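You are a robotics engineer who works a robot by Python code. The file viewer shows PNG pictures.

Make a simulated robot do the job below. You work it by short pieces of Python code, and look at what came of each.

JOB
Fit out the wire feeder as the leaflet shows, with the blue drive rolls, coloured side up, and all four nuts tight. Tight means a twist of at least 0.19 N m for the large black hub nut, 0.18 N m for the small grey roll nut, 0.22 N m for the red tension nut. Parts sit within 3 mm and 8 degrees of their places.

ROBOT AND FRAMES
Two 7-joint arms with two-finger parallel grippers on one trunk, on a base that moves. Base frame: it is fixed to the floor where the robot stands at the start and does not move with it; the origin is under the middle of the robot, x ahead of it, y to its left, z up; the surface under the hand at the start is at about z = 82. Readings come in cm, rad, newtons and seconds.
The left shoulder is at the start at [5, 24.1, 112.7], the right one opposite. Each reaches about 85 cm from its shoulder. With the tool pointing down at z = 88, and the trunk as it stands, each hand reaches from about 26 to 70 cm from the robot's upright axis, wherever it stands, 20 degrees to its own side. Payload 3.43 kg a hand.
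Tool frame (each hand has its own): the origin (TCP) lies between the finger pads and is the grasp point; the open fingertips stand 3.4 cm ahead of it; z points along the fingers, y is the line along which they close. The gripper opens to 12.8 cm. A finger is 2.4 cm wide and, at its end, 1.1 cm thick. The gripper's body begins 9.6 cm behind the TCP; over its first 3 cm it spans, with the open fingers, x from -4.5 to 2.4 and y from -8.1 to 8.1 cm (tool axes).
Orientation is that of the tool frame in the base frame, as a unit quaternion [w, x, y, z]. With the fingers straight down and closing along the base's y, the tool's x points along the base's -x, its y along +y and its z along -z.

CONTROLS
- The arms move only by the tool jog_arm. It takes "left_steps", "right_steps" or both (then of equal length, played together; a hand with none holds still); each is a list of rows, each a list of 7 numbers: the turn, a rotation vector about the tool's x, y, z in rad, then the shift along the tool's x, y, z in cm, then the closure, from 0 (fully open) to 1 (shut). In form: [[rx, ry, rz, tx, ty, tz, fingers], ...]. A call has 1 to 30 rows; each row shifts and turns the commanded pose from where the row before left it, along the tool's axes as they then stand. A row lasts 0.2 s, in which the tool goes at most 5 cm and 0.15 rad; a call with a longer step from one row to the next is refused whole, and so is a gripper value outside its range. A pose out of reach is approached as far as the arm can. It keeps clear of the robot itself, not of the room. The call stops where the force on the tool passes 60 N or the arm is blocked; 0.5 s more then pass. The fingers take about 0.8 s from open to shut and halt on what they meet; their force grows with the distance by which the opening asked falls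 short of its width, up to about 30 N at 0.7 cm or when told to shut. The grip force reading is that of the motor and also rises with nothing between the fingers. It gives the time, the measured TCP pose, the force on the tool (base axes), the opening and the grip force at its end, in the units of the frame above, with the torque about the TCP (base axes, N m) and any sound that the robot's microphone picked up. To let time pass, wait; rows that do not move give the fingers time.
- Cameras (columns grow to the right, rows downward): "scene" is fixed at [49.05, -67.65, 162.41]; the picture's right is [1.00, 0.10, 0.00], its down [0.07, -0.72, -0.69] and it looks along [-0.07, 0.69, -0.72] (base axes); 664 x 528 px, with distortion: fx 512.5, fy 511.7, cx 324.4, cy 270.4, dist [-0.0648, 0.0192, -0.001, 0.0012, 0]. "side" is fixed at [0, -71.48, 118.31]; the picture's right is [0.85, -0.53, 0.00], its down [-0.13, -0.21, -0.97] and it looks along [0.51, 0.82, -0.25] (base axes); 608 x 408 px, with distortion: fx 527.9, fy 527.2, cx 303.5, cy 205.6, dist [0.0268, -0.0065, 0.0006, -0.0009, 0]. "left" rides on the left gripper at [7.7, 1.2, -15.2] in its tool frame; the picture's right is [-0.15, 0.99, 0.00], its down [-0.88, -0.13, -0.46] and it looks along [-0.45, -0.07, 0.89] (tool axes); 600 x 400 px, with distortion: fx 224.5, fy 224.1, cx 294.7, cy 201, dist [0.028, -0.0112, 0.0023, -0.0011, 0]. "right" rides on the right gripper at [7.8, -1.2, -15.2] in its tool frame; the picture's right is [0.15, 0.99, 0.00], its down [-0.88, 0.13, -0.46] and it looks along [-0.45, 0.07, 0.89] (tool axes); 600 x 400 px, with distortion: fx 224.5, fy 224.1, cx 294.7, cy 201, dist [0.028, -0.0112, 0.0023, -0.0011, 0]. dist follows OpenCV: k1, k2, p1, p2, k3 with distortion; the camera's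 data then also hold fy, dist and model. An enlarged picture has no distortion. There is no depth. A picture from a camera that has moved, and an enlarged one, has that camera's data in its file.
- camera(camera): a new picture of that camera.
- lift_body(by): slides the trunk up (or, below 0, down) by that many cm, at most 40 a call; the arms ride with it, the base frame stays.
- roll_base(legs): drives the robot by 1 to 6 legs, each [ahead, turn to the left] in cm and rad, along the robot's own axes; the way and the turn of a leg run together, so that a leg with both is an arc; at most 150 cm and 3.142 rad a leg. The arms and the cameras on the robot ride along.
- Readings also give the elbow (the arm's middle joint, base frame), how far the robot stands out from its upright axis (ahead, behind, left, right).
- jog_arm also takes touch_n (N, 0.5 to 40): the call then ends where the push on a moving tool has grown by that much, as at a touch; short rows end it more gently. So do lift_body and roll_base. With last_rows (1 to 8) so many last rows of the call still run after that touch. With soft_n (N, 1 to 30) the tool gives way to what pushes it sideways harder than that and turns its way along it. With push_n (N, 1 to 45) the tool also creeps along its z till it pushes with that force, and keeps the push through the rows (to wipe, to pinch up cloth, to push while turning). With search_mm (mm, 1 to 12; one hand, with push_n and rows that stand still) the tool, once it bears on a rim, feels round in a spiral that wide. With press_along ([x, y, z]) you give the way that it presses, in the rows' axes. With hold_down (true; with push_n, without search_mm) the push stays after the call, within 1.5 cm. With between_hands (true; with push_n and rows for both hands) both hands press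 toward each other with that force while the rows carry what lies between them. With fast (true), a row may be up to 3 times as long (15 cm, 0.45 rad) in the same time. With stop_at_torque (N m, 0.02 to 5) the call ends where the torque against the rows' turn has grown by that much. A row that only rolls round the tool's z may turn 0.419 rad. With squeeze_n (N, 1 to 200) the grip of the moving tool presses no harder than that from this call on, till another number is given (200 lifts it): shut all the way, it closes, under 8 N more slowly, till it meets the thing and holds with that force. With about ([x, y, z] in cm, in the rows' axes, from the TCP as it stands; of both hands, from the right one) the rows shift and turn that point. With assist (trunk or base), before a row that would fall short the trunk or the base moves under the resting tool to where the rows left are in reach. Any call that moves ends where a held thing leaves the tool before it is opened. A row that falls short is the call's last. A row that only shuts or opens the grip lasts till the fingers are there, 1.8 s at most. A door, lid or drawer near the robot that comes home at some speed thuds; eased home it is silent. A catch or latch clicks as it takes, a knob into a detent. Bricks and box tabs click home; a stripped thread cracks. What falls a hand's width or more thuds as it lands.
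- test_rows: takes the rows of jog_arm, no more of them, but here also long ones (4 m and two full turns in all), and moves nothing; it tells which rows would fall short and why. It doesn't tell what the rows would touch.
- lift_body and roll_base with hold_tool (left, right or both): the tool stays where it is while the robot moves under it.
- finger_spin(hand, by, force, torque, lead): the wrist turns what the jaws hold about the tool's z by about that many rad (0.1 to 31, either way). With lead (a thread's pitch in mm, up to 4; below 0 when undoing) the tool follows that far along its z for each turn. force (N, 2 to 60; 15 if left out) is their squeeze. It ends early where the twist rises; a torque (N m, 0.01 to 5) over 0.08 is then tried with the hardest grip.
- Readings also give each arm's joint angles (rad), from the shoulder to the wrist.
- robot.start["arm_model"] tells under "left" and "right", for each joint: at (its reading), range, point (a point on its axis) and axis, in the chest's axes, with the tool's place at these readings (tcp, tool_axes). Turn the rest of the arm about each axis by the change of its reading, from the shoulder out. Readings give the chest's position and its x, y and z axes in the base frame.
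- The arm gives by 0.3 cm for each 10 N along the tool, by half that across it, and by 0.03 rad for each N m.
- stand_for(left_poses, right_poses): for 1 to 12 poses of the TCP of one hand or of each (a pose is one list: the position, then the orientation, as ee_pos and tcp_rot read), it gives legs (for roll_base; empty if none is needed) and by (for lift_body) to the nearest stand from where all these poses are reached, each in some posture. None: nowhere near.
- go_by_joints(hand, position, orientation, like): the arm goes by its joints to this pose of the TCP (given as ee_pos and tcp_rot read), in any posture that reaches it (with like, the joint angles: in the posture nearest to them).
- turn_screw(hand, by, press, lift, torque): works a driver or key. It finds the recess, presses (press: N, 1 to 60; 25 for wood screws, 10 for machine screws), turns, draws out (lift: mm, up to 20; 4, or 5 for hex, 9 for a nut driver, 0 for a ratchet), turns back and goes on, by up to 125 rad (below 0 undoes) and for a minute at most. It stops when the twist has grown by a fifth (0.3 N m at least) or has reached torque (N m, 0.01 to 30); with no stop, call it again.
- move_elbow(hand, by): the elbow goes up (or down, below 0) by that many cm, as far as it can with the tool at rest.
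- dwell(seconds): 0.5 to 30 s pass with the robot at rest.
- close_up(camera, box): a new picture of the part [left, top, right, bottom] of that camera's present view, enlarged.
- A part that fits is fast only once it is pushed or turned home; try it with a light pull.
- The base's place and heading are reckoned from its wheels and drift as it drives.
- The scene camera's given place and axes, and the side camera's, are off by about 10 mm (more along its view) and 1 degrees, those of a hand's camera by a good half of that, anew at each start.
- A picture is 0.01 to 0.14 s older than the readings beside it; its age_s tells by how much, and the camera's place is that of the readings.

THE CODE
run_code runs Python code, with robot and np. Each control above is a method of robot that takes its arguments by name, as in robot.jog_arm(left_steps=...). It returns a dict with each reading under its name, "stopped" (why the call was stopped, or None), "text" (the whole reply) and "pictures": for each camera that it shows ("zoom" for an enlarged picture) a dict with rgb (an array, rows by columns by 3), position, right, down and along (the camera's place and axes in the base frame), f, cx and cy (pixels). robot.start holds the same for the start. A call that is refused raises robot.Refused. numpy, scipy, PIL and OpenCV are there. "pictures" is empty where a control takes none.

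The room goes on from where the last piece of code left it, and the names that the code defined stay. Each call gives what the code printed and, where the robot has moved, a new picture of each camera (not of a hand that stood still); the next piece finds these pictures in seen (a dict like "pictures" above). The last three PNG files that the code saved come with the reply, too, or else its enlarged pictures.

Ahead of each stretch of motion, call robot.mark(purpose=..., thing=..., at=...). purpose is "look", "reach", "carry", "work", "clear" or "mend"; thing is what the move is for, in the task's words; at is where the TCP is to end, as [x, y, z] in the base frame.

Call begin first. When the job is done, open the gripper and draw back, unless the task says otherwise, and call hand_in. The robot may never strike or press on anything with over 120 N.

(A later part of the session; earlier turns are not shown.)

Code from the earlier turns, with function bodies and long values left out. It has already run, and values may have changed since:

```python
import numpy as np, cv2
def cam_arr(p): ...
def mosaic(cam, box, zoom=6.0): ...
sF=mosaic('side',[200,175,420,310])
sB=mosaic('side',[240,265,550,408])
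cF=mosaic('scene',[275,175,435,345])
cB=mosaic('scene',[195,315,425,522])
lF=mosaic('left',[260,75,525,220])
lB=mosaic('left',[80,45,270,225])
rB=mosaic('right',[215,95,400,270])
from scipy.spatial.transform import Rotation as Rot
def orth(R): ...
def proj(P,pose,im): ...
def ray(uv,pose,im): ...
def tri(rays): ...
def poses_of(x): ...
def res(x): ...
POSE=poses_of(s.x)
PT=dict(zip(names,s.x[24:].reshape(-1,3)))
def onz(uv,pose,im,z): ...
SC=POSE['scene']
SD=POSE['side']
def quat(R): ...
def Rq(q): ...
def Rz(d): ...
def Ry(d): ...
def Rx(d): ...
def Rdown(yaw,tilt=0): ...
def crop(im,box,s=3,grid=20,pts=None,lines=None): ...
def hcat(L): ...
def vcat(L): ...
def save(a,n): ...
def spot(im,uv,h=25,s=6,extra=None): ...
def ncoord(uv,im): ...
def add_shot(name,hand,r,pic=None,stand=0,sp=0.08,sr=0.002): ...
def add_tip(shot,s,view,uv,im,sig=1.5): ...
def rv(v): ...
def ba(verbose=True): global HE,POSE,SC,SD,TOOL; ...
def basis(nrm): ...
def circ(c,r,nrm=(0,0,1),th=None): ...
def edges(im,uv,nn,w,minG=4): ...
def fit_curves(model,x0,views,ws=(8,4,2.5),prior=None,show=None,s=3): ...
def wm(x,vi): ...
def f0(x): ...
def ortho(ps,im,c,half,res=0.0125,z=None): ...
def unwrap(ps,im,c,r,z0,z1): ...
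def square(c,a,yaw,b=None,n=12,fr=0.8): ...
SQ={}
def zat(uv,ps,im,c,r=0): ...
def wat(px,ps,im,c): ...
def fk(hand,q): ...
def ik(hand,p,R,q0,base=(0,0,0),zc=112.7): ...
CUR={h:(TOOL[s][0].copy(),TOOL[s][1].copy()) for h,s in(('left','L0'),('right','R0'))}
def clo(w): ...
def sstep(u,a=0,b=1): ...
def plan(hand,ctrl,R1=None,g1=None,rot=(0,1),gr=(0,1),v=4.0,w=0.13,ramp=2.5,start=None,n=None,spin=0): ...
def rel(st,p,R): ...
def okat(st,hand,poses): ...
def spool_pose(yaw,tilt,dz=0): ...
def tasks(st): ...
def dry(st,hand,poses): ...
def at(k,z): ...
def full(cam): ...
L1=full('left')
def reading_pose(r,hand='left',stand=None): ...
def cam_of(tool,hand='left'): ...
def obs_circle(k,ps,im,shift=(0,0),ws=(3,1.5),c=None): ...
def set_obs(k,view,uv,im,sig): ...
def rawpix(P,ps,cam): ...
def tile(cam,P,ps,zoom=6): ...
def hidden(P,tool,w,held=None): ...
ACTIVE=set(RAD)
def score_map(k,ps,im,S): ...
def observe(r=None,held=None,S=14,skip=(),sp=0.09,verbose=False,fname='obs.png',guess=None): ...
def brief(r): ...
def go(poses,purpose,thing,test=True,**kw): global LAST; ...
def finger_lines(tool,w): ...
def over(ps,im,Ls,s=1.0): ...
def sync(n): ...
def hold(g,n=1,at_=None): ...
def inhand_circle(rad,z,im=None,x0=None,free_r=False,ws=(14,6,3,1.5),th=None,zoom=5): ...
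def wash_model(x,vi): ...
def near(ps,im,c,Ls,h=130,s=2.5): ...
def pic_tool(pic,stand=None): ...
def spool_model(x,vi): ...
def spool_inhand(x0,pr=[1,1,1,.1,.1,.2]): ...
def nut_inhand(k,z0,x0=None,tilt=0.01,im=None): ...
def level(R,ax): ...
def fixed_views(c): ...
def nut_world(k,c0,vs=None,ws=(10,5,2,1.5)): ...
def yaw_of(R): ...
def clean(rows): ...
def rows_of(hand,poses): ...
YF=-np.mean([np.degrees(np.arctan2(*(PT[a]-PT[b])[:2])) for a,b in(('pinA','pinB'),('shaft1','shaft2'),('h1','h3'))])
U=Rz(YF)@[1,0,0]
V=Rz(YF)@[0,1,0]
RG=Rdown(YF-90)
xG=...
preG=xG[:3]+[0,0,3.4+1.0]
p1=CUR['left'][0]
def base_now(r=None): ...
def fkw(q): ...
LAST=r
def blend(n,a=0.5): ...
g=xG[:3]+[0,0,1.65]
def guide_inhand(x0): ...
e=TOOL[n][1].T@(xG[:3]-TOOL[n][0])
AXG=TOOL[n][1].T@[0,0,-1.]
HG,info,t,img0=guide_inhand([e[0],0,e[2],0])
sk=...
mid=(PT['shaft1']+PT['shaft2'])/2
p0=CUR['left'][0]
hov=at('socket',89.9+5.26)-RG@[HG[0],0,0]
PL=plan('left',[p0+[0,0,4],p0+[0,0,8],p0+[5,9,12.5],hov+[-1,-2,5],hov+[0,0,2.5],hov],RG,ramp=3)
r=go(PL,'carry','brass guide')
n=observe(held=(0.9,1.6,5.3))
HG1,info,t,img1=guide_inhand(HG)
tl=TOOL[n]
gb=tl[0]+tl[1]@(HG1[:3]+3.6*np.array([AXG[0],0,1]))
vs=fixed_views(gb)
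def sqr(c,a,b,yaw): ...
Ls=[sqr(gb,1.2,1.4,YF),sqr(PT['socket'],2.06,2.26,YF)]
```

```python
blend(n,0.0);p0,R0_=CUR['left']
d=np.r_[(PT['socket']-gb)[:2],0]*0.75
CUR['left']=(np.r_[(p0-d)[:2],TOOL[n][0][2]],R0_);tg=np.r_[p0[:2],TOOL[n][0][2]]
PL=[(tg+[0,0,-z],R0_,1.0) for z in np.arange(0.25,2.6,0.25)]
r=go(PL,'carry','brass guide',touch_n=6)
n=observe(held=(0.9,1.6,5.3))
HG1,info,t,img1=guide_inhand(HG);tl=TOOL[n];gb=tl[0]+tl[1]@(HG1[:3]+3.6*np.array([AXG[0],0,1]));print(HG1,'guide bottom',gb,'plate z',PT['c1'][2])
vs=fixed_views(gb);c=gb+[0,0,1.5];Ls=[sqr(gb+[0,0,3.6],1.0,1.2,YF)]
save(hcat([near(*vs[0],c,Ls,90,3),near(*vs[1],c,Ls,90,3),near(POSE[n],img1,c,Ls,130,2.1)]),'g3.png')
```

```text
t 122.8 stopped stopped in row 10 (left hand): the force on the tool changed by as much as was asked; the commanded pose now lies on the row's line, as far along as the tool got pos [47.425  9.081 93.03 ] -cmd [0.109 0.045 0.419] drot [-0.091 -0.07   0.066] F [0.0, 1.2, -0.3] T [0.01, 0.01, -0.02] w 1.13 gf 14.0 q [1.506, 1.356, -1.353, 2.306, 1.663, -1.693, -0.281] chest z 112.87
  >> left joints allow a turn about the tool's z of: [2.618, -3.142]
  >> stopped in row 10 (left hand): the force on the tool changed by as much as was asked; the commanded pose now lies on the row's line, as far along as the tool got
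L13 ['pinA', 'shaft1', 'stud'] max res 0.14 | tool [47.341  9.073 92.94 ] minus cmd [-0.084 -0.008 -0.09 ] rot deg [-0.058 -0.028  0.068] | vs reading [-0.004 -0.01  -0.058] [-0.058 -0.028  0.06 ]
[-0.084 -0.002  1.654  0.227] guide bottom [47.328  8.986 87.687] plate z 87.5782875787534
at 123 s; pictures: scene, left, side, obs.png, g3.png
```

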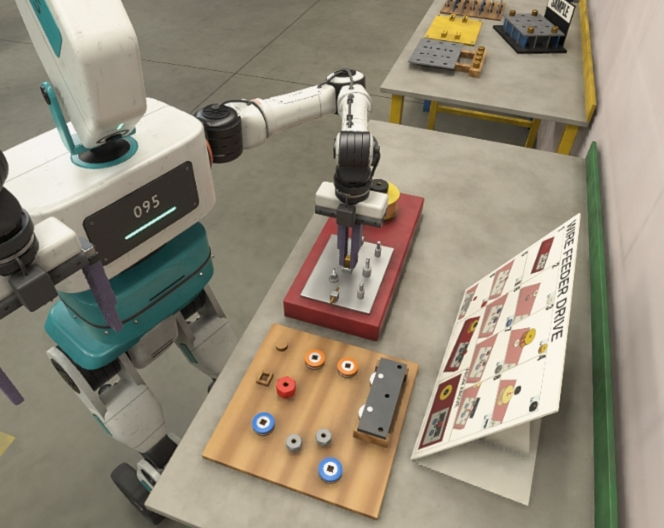

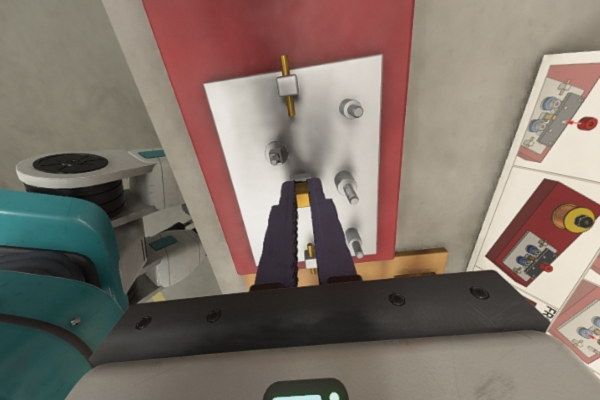

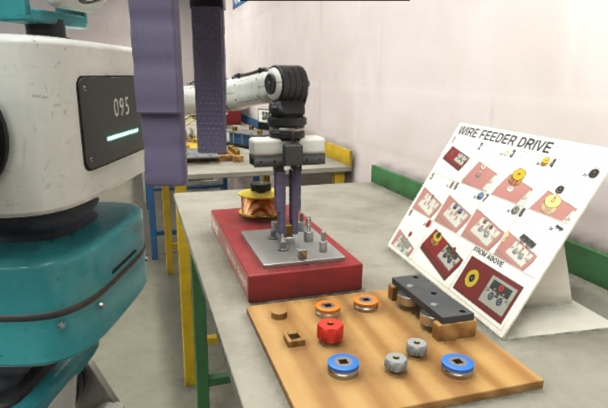

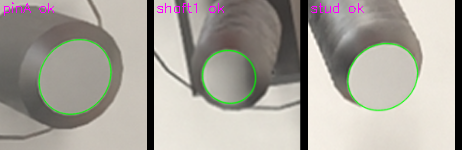

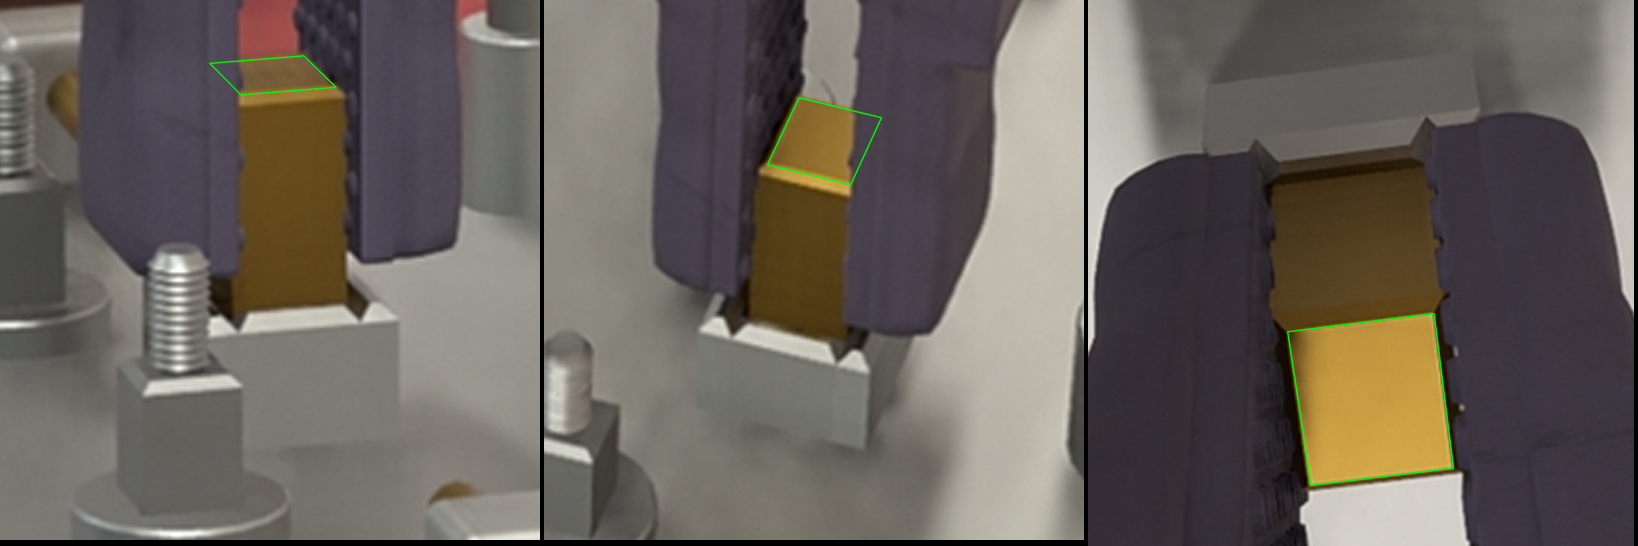

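```python
CUR['left']=(np.r_[tg[:2],92.94],R0_);blend(n,0.5);p0,R0_=CUR['left']
op=hold(clo(2.3),1)
r=go(op+plan('left',[p0+[0,0,2.2],p0+[-0.3,-0.4,3.4]],start=op[-1],ramp=1.5,v=3),'clear','brass guide')
VB=[(SD,sB),(SC,cB),(POSE['L0'],lB),(POSE['R0'],rB),(POSE['L1'],L1)]
for k in('blue1','blue2'):
    SQ[k],info,t=fit_curves(lambda x,vi:square(x[:3],x[3],x[4],x[5]),[*PT[k],*SQ[k][3:]],VB,ws=(2,1.5));print(k,SQ[k],info)
p1=CUR['left'][0];RR=Rdown(SQ['blue1'][4]-90);preR=PT['blue1']+[0,0,3.4+1.5]
PL=plan('left',[p1+[-4,-9,1.5],preR+[2,6,7],preR+[0,0,3],preR],RR,clo(5.4),rot=(0.05,0.8),gr=(0.1,0.7))
r=go(PL,'reach','blue drive roll')
n=observe()
print('roll in tool',TOOL[n][1].T@(PT['blue1']-TOOL[n][0]))
```

```text
t 124.2 stopped None pos [47.141  8.822 96.49 ] -cmd [0.113 0.167 0.15 ] drot [-0.038 -0.182  0.008] F [-0.2, 0.5, -0.3] T [0.02, 0.03, 0.03] w 2.33 gf 0.1 q [1.571, 1.326, -1.286, 2.29, 1.758, -1.78, -0.25] chest z 112.87
  >> left joints allow a turn about the tool's z of: [2.618, -3.142]
blue1 [ 34.703 -25.663  84.516   1.063 -20.598   1.061] (0.07552851799038582, 240, 240)
blue2 [ 46.585 -32.861  84.514   1.061 -12.042   1.062] (0.04943692991139152, 240, 240)
t 127.2 stopped None pos [ 34.505 -25.691  89.42 ] -cmd [-0.197 -0.029 -0.007] drot [ 0.065 -0.094 -0.024] F [-0.2, 0.5, -0.3] T [-0.01, 0.02, -0.01] w 5.28 gf 0.0 q [1.532, 0.075, -1.517, 1.539, 1.531, -1.623, 0.126] chest z 112.66
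  >> left joints allow a turn about the tool's z of: [2.967, -2.793]
L14 ['blue1', 'blue2', 'grey2', 'h3', 'red'] max res 0.34 | tool [ 34.483 -25.685  89.392] minus cmd [-0.219 -0.022 -0.034] rot deg [ 0.092 -0.038 -0.079] | vs reading [ 0.001 -0.044 -0.036] [ 0.027  0.056 -0.048]
roll in tool [0.088 0.197 4.861]
at 127 s; pictures: scene, left, side, obs.png
```

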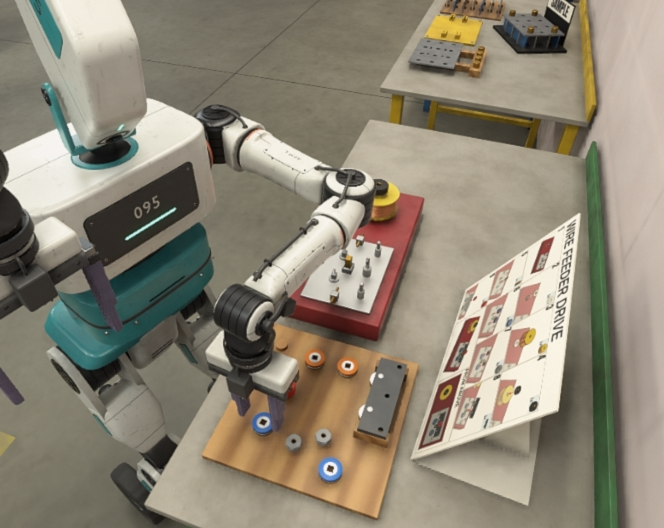

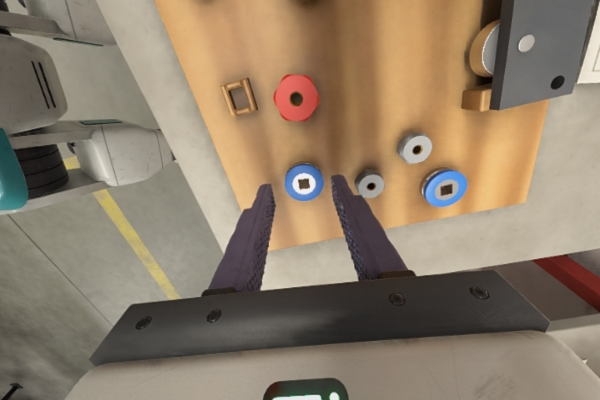

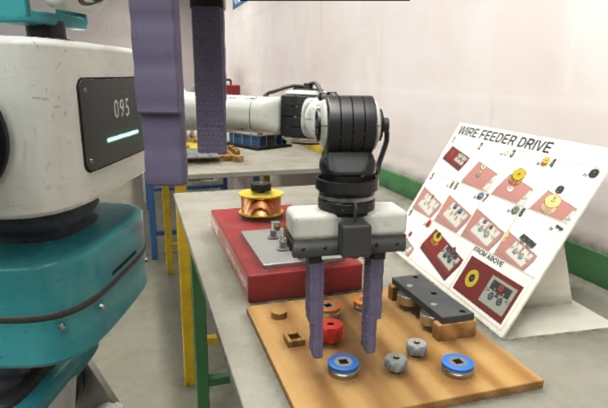

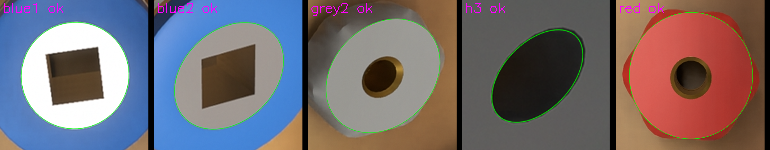

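```python
blend(n,0.65)
g=PT['blue1']+[0,0,2.22]
PL=plan('left',[g+[0,0,1.2],g],RR,clo(4.8),v=1.4,ramp=1.5)
r=go(PL+hold(1.0,1,PL[-1]),'reach','blue drive roll',squeeze_n=15)
ACTIVE.discard('blue1')
n=observe(held=(1.9,2.2,3.6))
e=TOOL[n][1].T@(PT['blue1']-TOOL[n][0]);AXR=TOOL[n][1].T@[0,0,-1.];print('expected',e,AXR)
def roll_inhand(x0,pz=0.03):
    im=tile('left',[0.3,0,2.5],HE['left'],6)
    x,info,t=fit_curves(lambda x,vi:[circ(x[:3],1.1)],x0[:3],[(HE['left'],im)],ws=(10,4,2),prior=[1,1,pz])
    x,info,t=fit_curves(lambda x,vi:square(x[:3],1.061,x[3],n=25,fr=.8)+[circ(x[:3],1.1)],[*x[:2],x0[2],x0[3]],[(HE['left'],im)],ws=(6,3,1.5),prior=[1,1,pz,10]);return x,info,t,im
HR,info,t,im=roll_inhand([e[0],0,e[2],0]);print(HR,info);save(hcat([im['rgb'],t]),'r1.png')
```

```text
t 129.4 stopped None pos [ 34.872 -25.676  86.88 ] -cmd [ 0.17  -0.012  0.128] drot [ 0.   -0.   -0.03] F [-0.3, -0.2, 0.9] T [0.01, 0.0, 0.01] w 3.72 gf 14.4 q [1.489, 0.082, -1.546, 1.534, 1.487, -1.587, 0.113] chest z 112.65
  >> left joints allow a turn about the tool's z of: [2.967, -2.967]
L15 ['blue2', 'grey2', 'red'] max res 0.08 | tool [ 34.842 -25.656  86.793] minus cmd [0.14  0.008 0.041] rot deg [-0.037  0.014 -0.087] | vs reading [ 0.003 -0.008 -0.087] [-0.037  0.014 -0.052]
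expected [-0.054 -0.128  2.254] [ 0.001 -0.     1.   ]
[-0.037  0.001  2.203 -0.129] (0.1235238939661498, 176, 173)
at 129 s; pictures: scene, left, side, obs.png, r1.png
```

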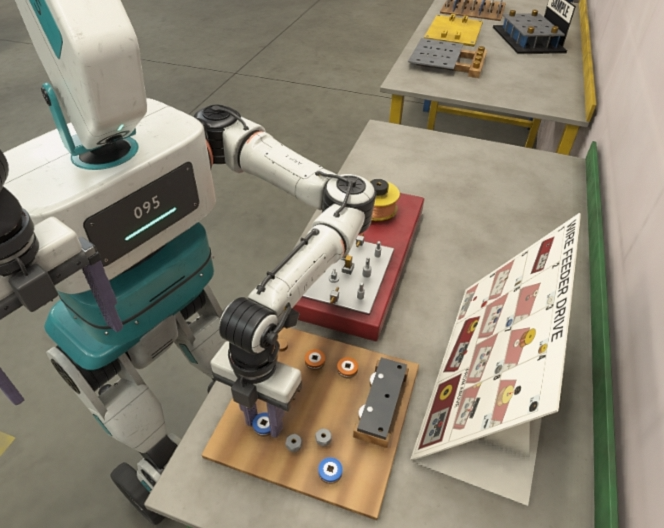

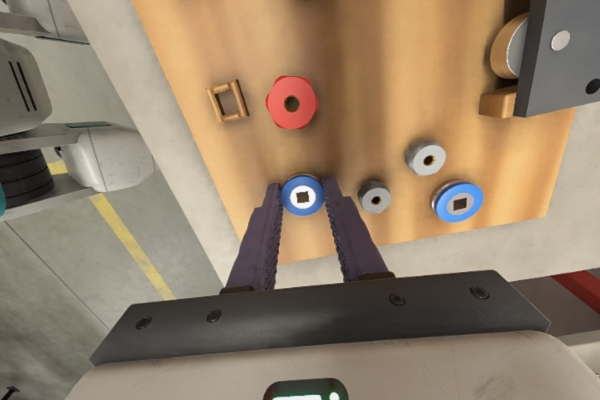

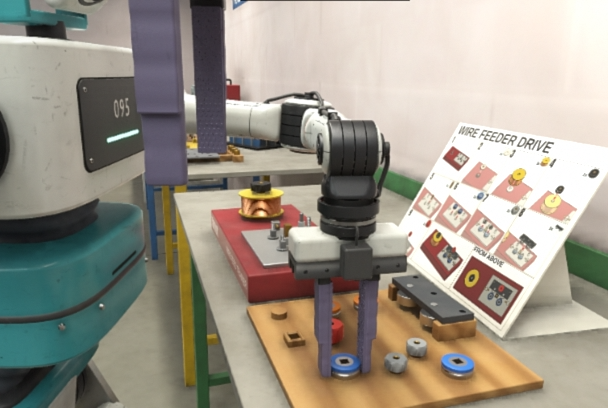

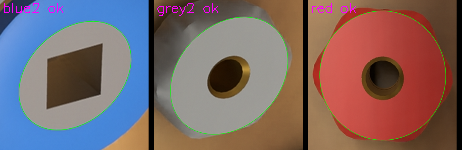

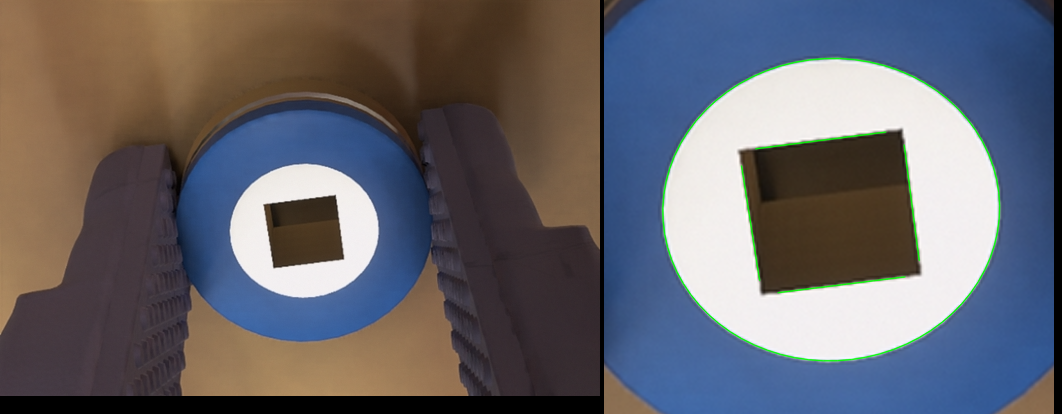

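```python
T=[]
for k,(a,b,c_) in {'shaft1':((399.3,493),(425.7,499.3),(434.5,481)),'shaft2':((336,624.8),(363,631.8),(372.8,612))}.items():
    P=[onz(u,SC,cF,88.07) for u in(a,b,c_)];print(k,np.linalg.norm(P[1]-P[0]),np.degrees(np.arctan2(*(P[1]-P[0])[1::-1])),np.degrees(np.arctan2(*(P[2]-P[1])[1::-1]))-90)
    for ps,im_ in[(SD,sF),(SC,cF),(POSE['L0'],lF)]:
        T.append(near(ps,im_,at(k,89),[sqr(at(k,88.07),1,1,YF),sqr(at(k,89.33),1,1,YF)],45,4))
save(vcat([hcat(T[:3]),hcat(T[3:])]),'r2.png')
blend(n,0.8);p0=CUR['left'][0]
R1=Rdown(YF-90)@rv([0,0,-np.radians(HR[3])])
hov=PT['shaft1']+[0,0,0.5+1.4]-R1@HR[:3]
PL=plan('left',[p0+[0,0,5],p0+[1,3,10],p0+[6,18,13],hov+[-1,-3,4.5],hov+[0,0,3],hov+[0,0,1.5],hov],R1,rot=(.15,.8),ramp=3.5)
print(np.array([p for p,_,_ in PL]))
r=go(PL,'carry','blue drive roll')
n=observe(held=(1.9,2.2,3.6))
HR1,info,t,im=roll_inhand(HR);tl=TOOL[n];rb=tl[0]+tl[1]@(HR1[:3]+[0,0,1.4]);print(HR1,'roll bottom',rb,'shaft',PT['shaft1'],'yaw err',yaw_of(tl[1]@rv([0,0,np.radians(HR1[3])]))-(YF-90))
x,info,t2,vs=nut_world('blue1',rb+[0,0,1.4],ws=(4,2,1.5));print('fixed cams',x,info)
save(hcat([near(*vs[0],rb,[circ(x,1.1)],110,3),near(*vs[1],rb,[circ(x,1.1)],110,3)]),'r3.png')
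```

```text
shaft1 0.9885042920937328 -14.59304307467961 -15.274806325145477
shaft2 0.9761526974945478 -15.248257256643553 -15.794753416071174
[[ 34.816 -25.651  87.349]
 [ 34.854 -25.538  89.036]
 [ 35.068 -24.896  91.766]
 [ 35.814 -22.658  94.875]
 [ 36.907 -19.378  96.753]
 [ 38.085 -15.793  97.904]
 [ 39.263 -12.099  98.643]
 [ 40.409  -8.35   99.104]
 [ 41.508  -4.566  99.354]
 [ 42.565  -0.763  99.438]
 [ 43.594   3.048  99.375]
 [ 44.611   6.857  99.151]
 [ 45.654  10.618  98.587]
 [ 46.304  12.695  97.001]
 [ 46.359  12.859  95.324]
 [ 46.359  12.86   94.76 ]]
t 132.9 stopped None pos [46.423 12.918 94.71 ] -cmd [ 0.064  0.058 -0.05 ] drot [0.022 0.161 0.032] F [-0.4, -0.4, -1.4] T [-0.03, 0.0, -0.01] w 3.72 gf 14.7 q [1.555, 1.508, -1.333, 2.368, 1.731, -1.726, -0.363] chest z 112.98
  >> left joints allow a turn about the tool's z of: [2.618, -3.316]
L16 ['pinA', 'shaft2'] max res 0.04 | tool [46.316 12.935 94.669] minus cmd [-0.044  0.075 -0.09 ] rot deg [-0.011  0.188  0.117] | vs reading [-0.047 -0.031  0.016] [-0.033  0.027  0.074]
[-0.035  0.     2.193 -0.139] roll bottom [46.295 12.9   91.076] shaft [46.355 12.826 90.651] yaw err 0.1263050122551732
fixed cams [46.294 12.883 92.387] (0.07750964869384736, 146, 146)
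at 133 s; pictures: scene, left, side, r2.png, obs.png, r3.png
```

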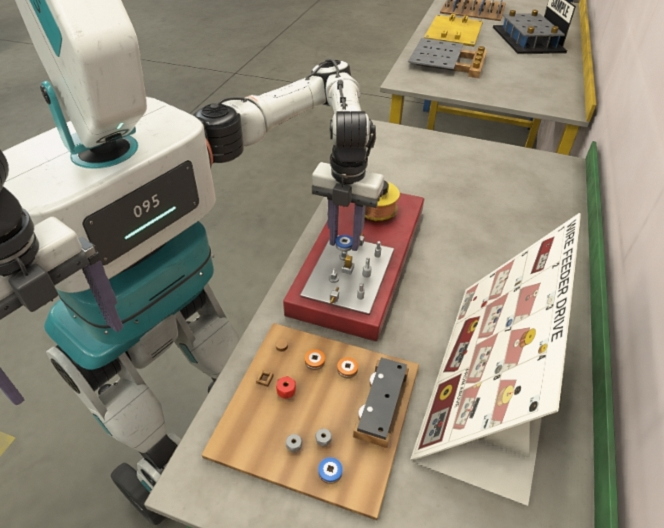

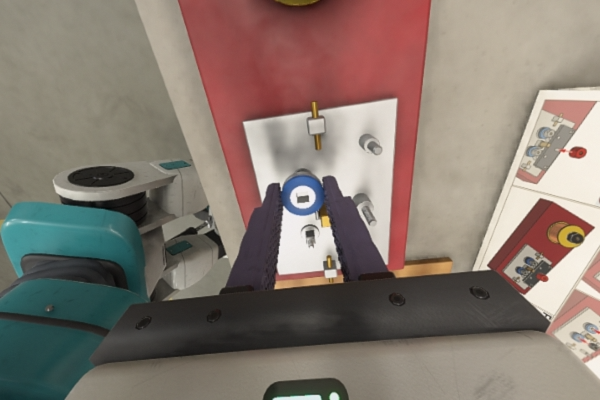

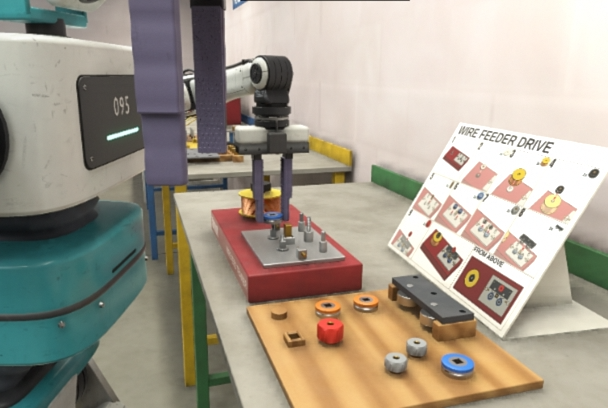

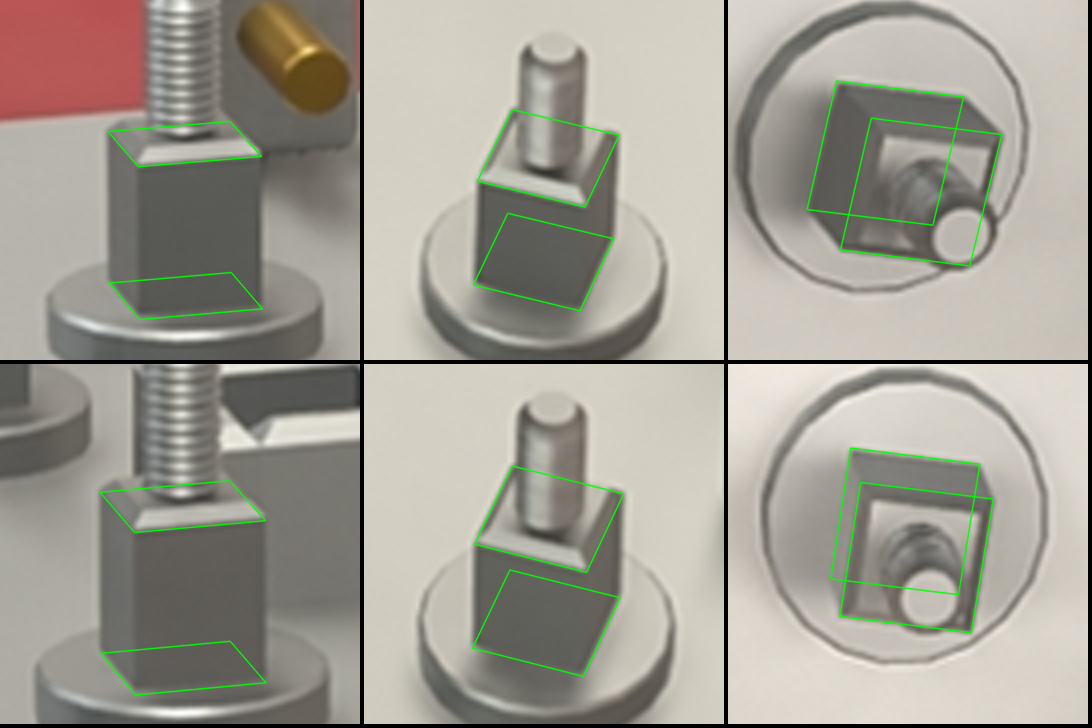

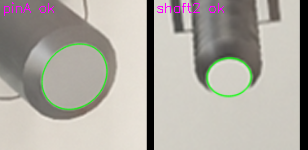

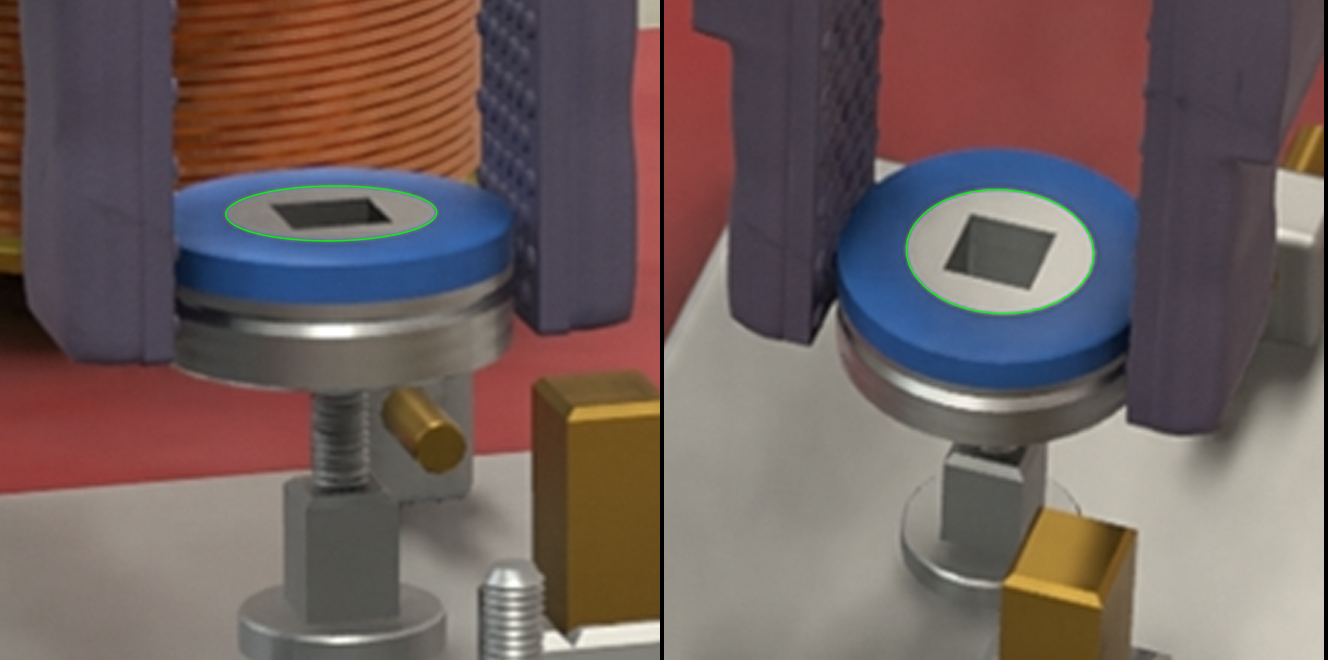

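```python
def lower(d,depth,thing,touch=6,step=0.25,z_now=None):
    p0,R=CUR['left'];tg=p0.copy()
    if z_now is not None: tg[2]=z_now
    CUR['left']=(tg-np.r_[d[:2],0],R)
    PL=[(tg+[0,0,-z],R,1.0) for z in np.arange(step,depth+1e-6,step)]
    r=go(PL,'carry',thing,touch_n=touch)
    CUR['left']=(np.r_[tg[:2],CUR['left'][0][2]],R);return r
r=lower(0.5*(PT['shaft1']-(rb+x)/2),3.25,'blue drive roll',z_now=94.62)
x,info,t2,vs=nut_world('blue1',at('shaft1',CUR['left'][0][2]-2.25),ws=(6,3,1.5));print('fixed cams',x,info)
save(hcat([near(*vs[0],x,[circ(x,1.1)],110,3),near(*vs[1],x,[circ(x,1.1)],110,3)]),'r4.png')
```

```text
t 136.4 stopped stopped in row 13 (left hand): the force on the tool changed by as much as was asked; the commanded pose now lies on the row's line, as far along as the tool got pos [46.496 12.854 91.87 ] -cmd [ 0.137 -0.006  0.5  ] drot [-0.07   0.091  0.043] F [-0.1, 1.4, -0.5] T [0.02, -0.02, 0.01] w 3.72 gf 14.2 q [1.485, 1.518, -1.379, 2.379, 1.646, -1.648, -0.374] chest z 112.97
  >> left joints allow a turn about the tool's z of: [2.618, -3.316]
  >> stopped in row 13 (left hand): the force on the tool changed by as much as was asked; the commanded pose now lies on the row's line, as far along as the tool got
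fixed cams [46.388 12.813 89.504] (0.07908630997231958, 137, 146)
at 136 s; pictures: scene, left, side, r4.png
```

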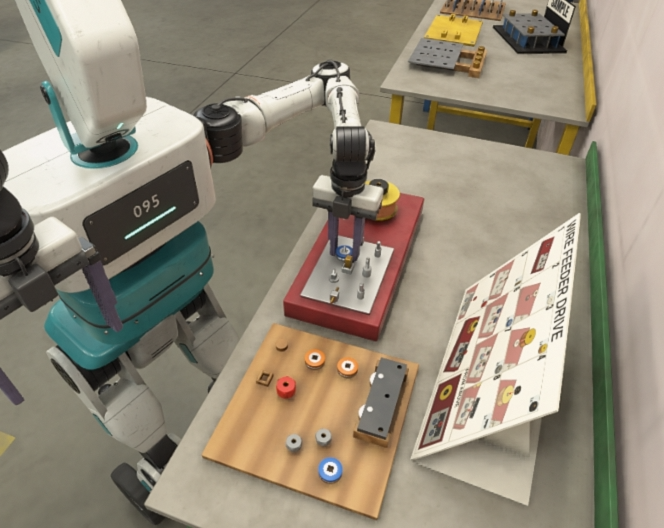

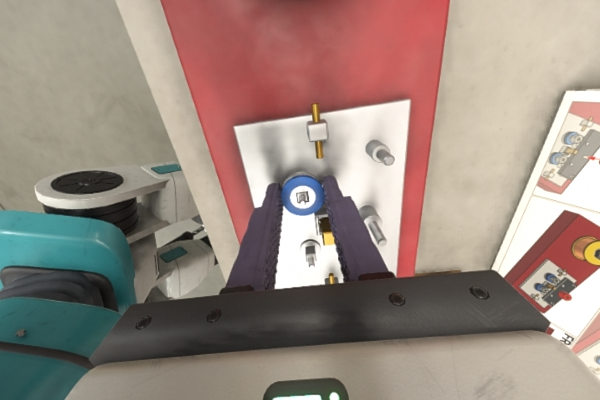

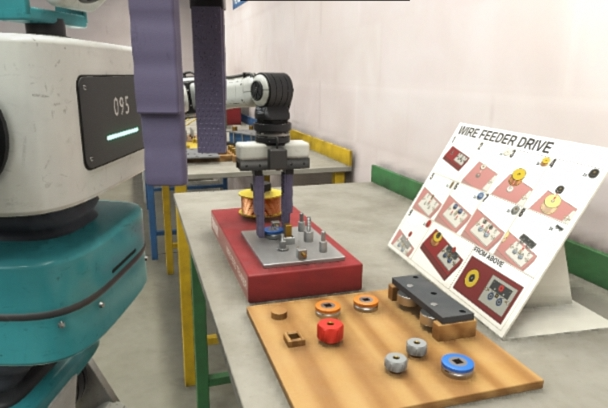

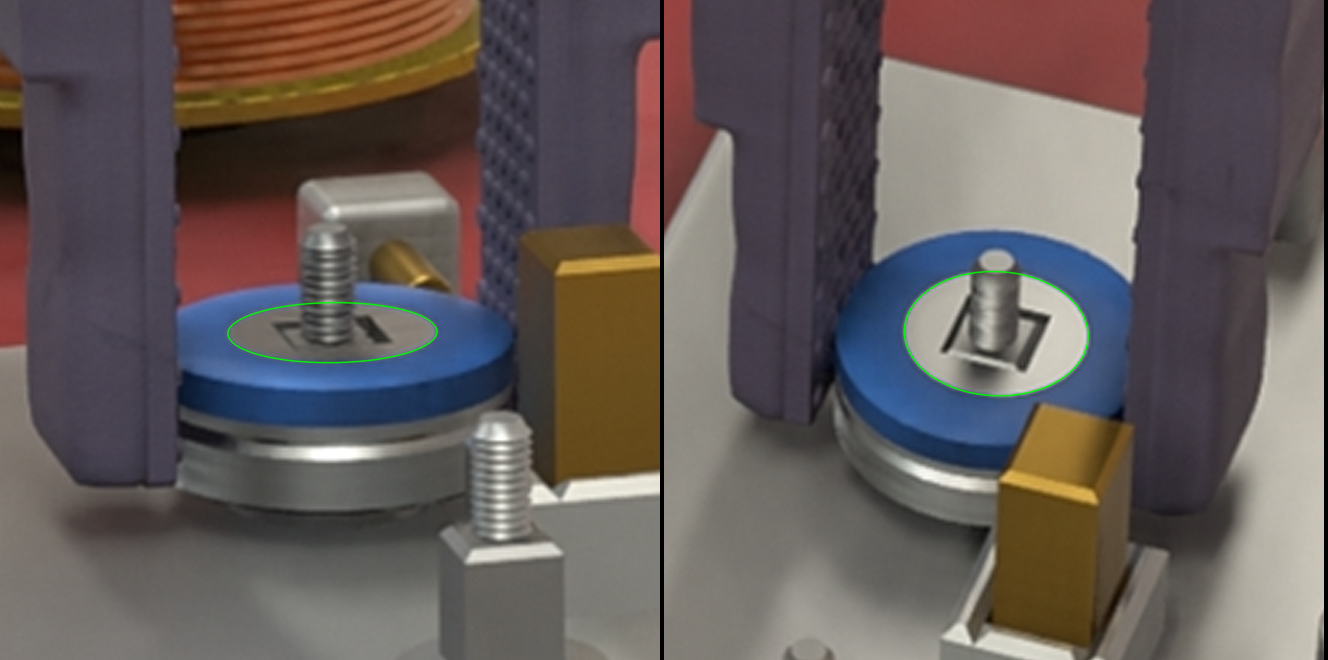

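```python
CUR['left'][0][2]=91.76;p0,R0_=CUR['left']
op=hold(clo(4.9),1)
r=go(op+plan('left',[p0+[0,0,4],p0+[-0.1,-0.5,5.6]],start=op[-1],ramp=1.5,v=3),'clear','blue drive roll')
p1=CUR['left'][0];RR=Rdown(SQ['blue2'][4]-90);preR=PT['blue2']+[0,0,3.4+1.2]
PL=plan('left',[p1+[0,-10,2],preR+[0,12,9],preR+[0,1,4.5],preR+[0,0,2],preR],RR,clo(5.3),rot=(0.05,0.8),gr=(0.1,0.7),ramp=3)
r=go(PL,'reach','blue drive roll')
n=observe()
print('roll in tool',TOOL[n][1].T@(PT['blue2']-TOOL[n][0]))
```

```text
t 138.3 stopped None pos [46.474 12.414 97.27 ] -cmd [ 0.215  0.054 -0.09 ] drot [-0.07   0.091  0.043] F [-0.4, 0.2, -0.3] T [0.01, 0.0, 0.01] w 4.91 gf 0.0 q [1.583, 1.466, -1.257, 2.34, 1.806, -1.801, -0.333] chest z 112.97
  >> left joints allow a turn about the tool's z of: [2.618, -3.316]
t 142.0 stopped None pos [ 46.679 -32.777  89.13 ] -cmd [ 0.093  0.092 -0.005] drot [0.089 0.072 0.176] F [-0.2, -0.1, -0.6] T [-0.02, 0.0, -0.01] w 5.22 gf 0.0 q [1.527, -0.122, -1.478, 0.799, 1.473, -1.613, -0.267] chest z 113.02
  >> left joints allow a turn about the tool's z of: [2.618, -3.316]
L17 ['blue2', 'grey1', 'grey2', 'red'] max res 0.1 | tool [ 46.573 -32.83   89.15 ] minus cmd [-0.013  0.039  0.015] rot deg [0.105 0.059 0.169] | vs reading [ 0.038 -0.049  0.004] [ 0.016 -0.013 -0.01 ]
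roll in tool [-0.039  0.022  4.614]
at 142 s; pictures: scene, left, side, obs.png
```

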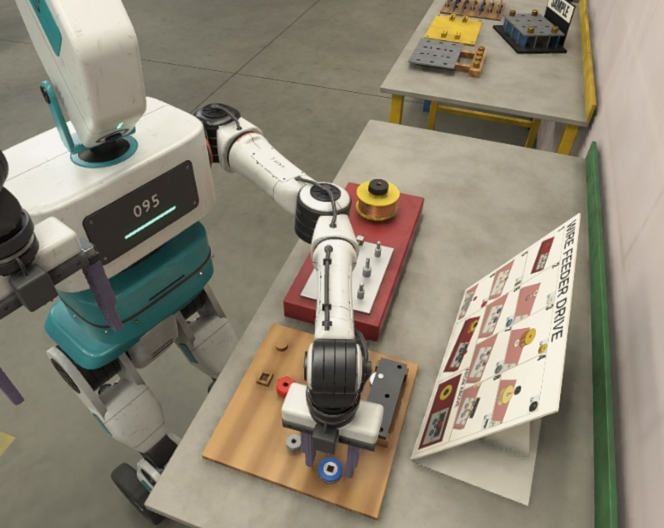

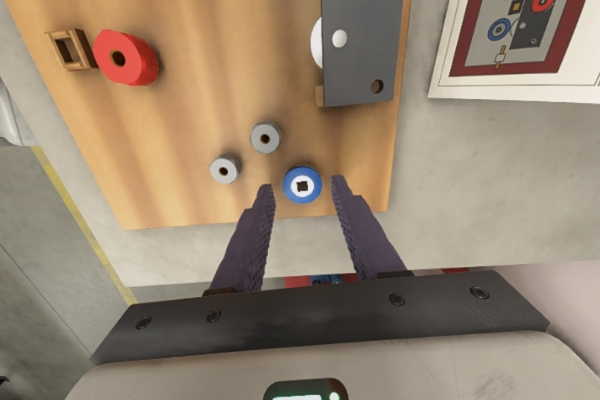

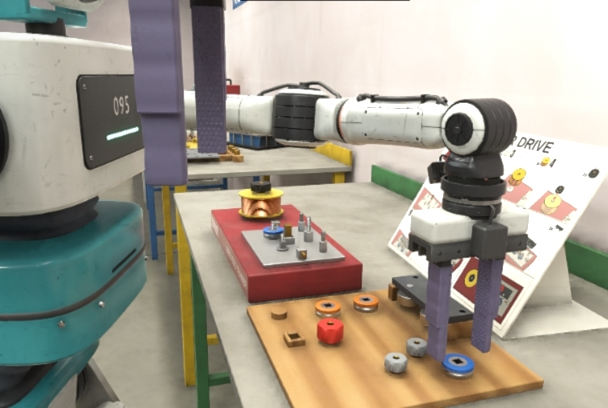

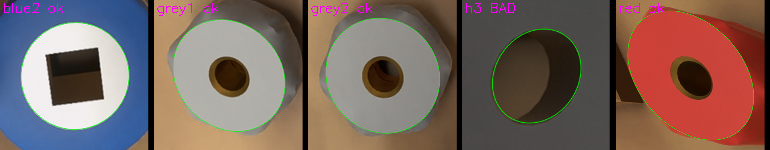

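```python
blend(n,0.4)
g=PT['blue2']+[0,0,2.22]
PL=plan('left',[g+[0,0,1.2],g],RR,clo(4.8),v=1.4,ramp=1.5)
r=go(PL+hold(1.0,1,PL[-1]),'reach','blue drive roll',squeeze_n=15)
ACTIVE.discard('blue2')
n=observe(held=(1.9,2.2,3.6))
e=TOOL[n][1].T@(PT['blue2']-TOOL[n][0]);AXR=TOOL[n][1].T@[0,0,-1.];print('expected',e,AXR)
HR,info,t,im=roll_inhand([e[0],0,e[2],0]);print(HR,info);save(hcat([im['rgb'],t]),'r1.png')
assert abs(r['left_gripper_width']-3.72)<0.15 and info[1]>0.8*info[2] and abs(HR[3])<8
blend(n,0.8);p0=CUR['left'][0]
R1=Rdown(YF-90)@rv([0,0,-np.radians(HR[3])])
hov=PT['shaft2']+[0,0,0.55+1.4]-R1@HR[:3]
PL=plan('left',[p0+[0,0,5],p0+[0,3,10],p0+[-1,18,12.5],hov+[0,-3,4],hov+[0,0,3],hov+[0,0,1.5],hov],R1,rot=(.15,.8),ramp=3.5)
r=go(PL,'carry','blue drive roll')
n=observe(held=(1.9,2.2,3.6))
HR1,info,t,im=roll_inhand(HR);tl=TOOL[n];rb=tl[0]+tl[1]@(HR1[:3]+[0,0,1.4]);print(HR1,'roll bottom',rb,'shaft',PT['shaft2'],'yaw err',yaw_of(tl[1]@rv([0,0,np.radians(HR1[3])]))-(YF-90))
x,info,t2,vs=nut_world('blue2',rb+[0,0,1.4],ws=(4,2,1.5));print('fixed cams',x,info)
save(hcat([near(*vs[0],rb,[circ(x,1.1)],110,3),near(*vs[1],rb,[circ(x,1.1)],110,3)]),'r3.png')
```

```text
t 144.0 stopped None pos [ 46.731 -33.023  86.6  ] -cmd [ 0.15  -0.158 -0.157] drot [ 0.089  0.072 -0.143] F [0.1, 0.2, 0.3] T [0.0, -0.02, 0.0] w 3.74 gf 14.1 q [1.496, -0.12, -1.52, 0.798, 1.477, -1.559, -0.274] chest z 112.99
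  >> left joints allow a turn about the tool's z of: [2.618, -3.316]
L18 ['grey1', 'grey2', 'red'] max res 0.2 | tool [ 46.639 -32.866  86.668] minus cmd [ 0.058 -0.002 -0.089] rot deg [-0.033  0.081 -0.21 ] | vs reading [-0.031  0.001  0.032] [-0.123  0.009 -0.058]
expected [-0.007 -0.052  2.135] [0.001 0.001 1.   ]
[ 0.001  0.004  2.138 -0.233] (0.12556854797440406, 177, 173)
t 147.5 stopped None pos [44.528  6.189 94.84 ] -cmd [-0.024  0.126  0.1  ] drot [-0.343 -0.117 -0.111] F [-0.4, -0.3, -1.2] T [-0.03, 0.01, -0.01] w 3.74 gf 14.4 q [1.581, 1.237, -1.358, 2.347, 1.726, -1.723, -0.119] chest z 112.89
  >> left joints allow a turn about the tool's z of: [2.793, -3.142]
L19 ['pinA', 'pinB', 'shaft1', 'stud'] max res 0.14 | tool [44.498  6.187 94.863] minus cmd [-0.053  0.124  0.123] rot deg [-0.266 -0.148 -0.139] | vs reading [ 0.028  0.003 -0.005] [ 0.077 -0.031 -0.024]
[ 0.     0.002  2.128 -0.181] roll bottom [44.509  6.17  91.335] shaft [44.552  6.063 90.654] yaw err -0.19029757317356655
fixed cams [44.492  6.159 92.721] (0.15424352878230435, 146, 146)
at 148 s; pictures: scene, left, side, r1.png, obs.png, r3.png
```

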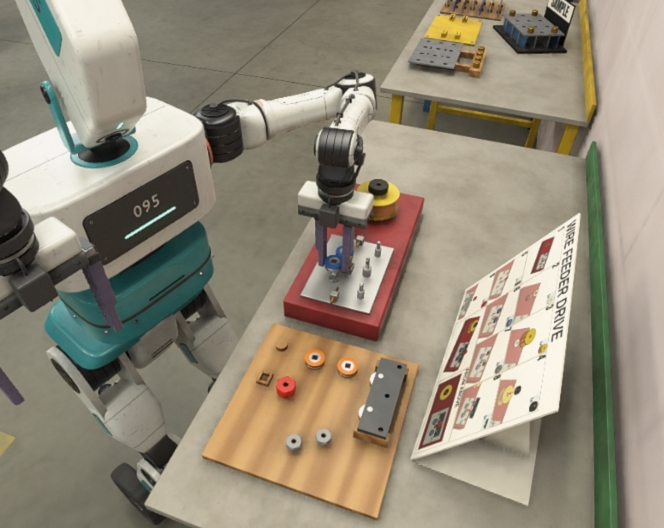

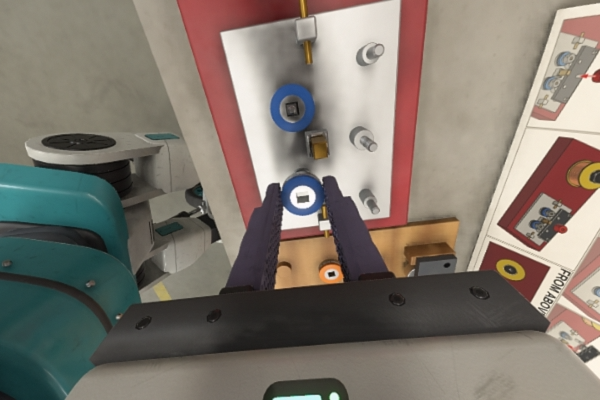

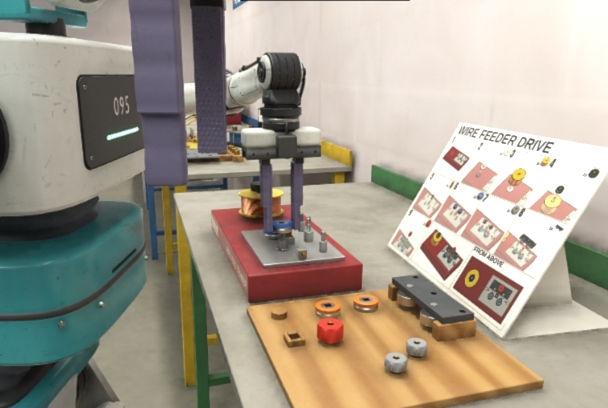

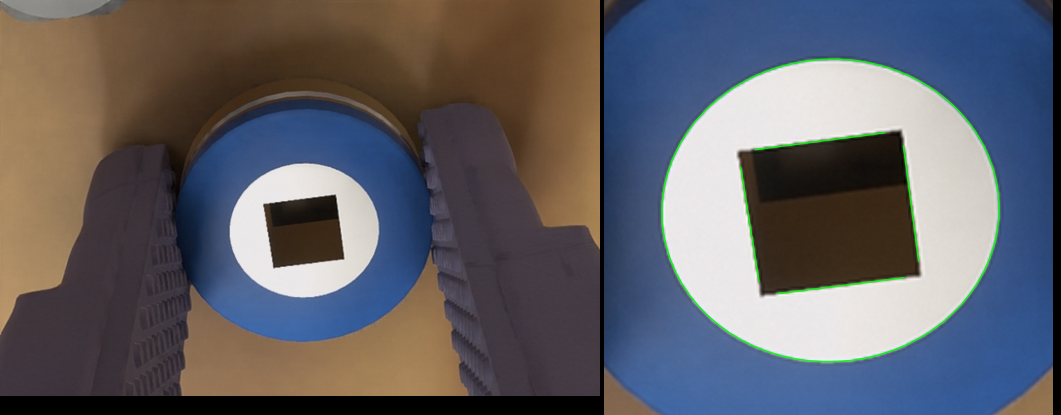

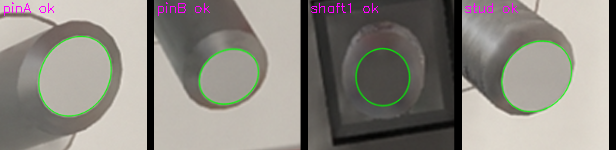

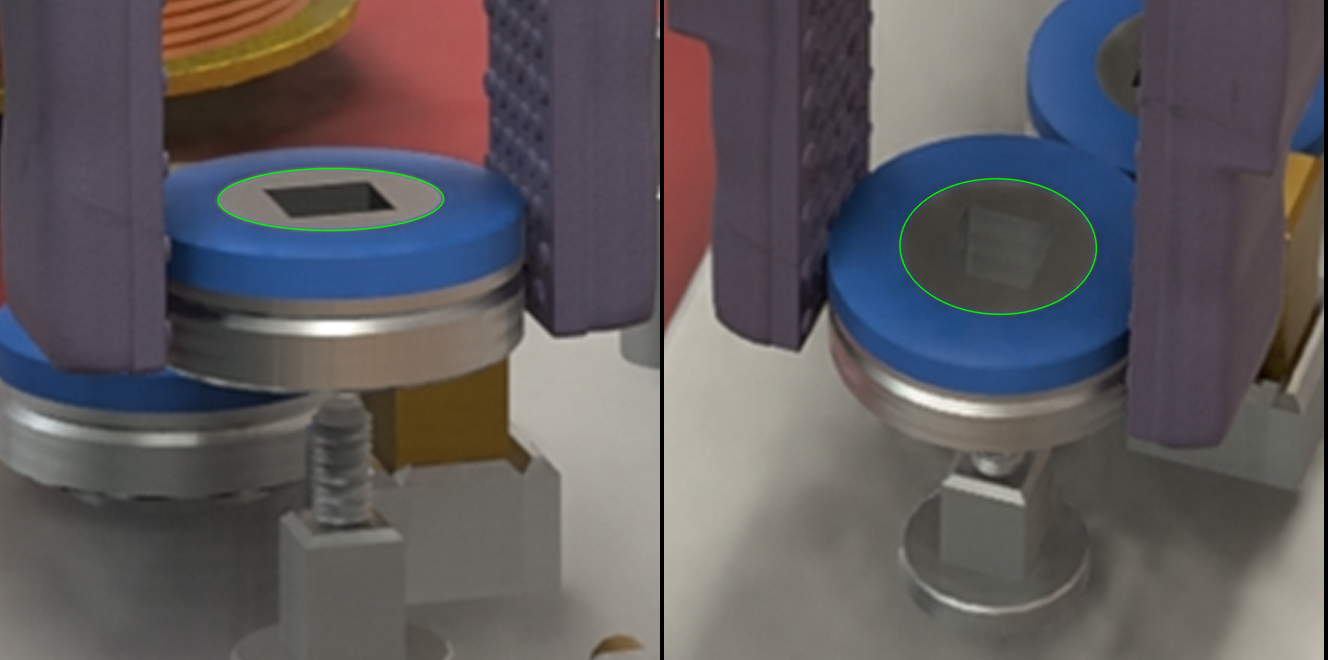

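```python
r=lower(0.45*(PT['shaft2']-(rb+x)/2),3.5,'blue drive roll',z_now=94.85)
x,info,t2,vs=nut_world('blue2',at('shaft2',CUR['left'][0][2]-2.2),ws=(6,3,1.5));print('fixed cams',x,info)
save(hcat([near(*vs[0],x,[circ(x,1.1)],110,3),near(*vs[1],x,[circ(x,1.1)],110,3)]),'r4.png')
```

```text
t 150.9 stopped stopped in row 14 (left hand): the force on the tool changed by as much as was asked; the commanded pose now lies on the row's line, as far along as the tool got pos [44.667  5.998 91.84 ] -cmd [ 0.115 -0.065  0.49 ] drot [-0.295 -0.369 -0.115] F [3.2, 1.0, 0.1] T [0.04, -0.06, -0.01] w 3.74 gf 14.5 q [1.506, 1.244, -1.415, 2.367, 1.616, -1.648, -0.119] chest z 113.48
  >> left joints allow a turn about the tool's z of: [2.793, -2.967]
  >> stopped in row 14 (left hand): the force on the tool changed by as much as was asked; the commanded pose now lies on the row's line, as far along as the tool got
fixed cams [44.497  6.049 89.513] (0.10860323687960172, 137, 146)
at 151 s; pictures: scene, left, side, r4.png
```

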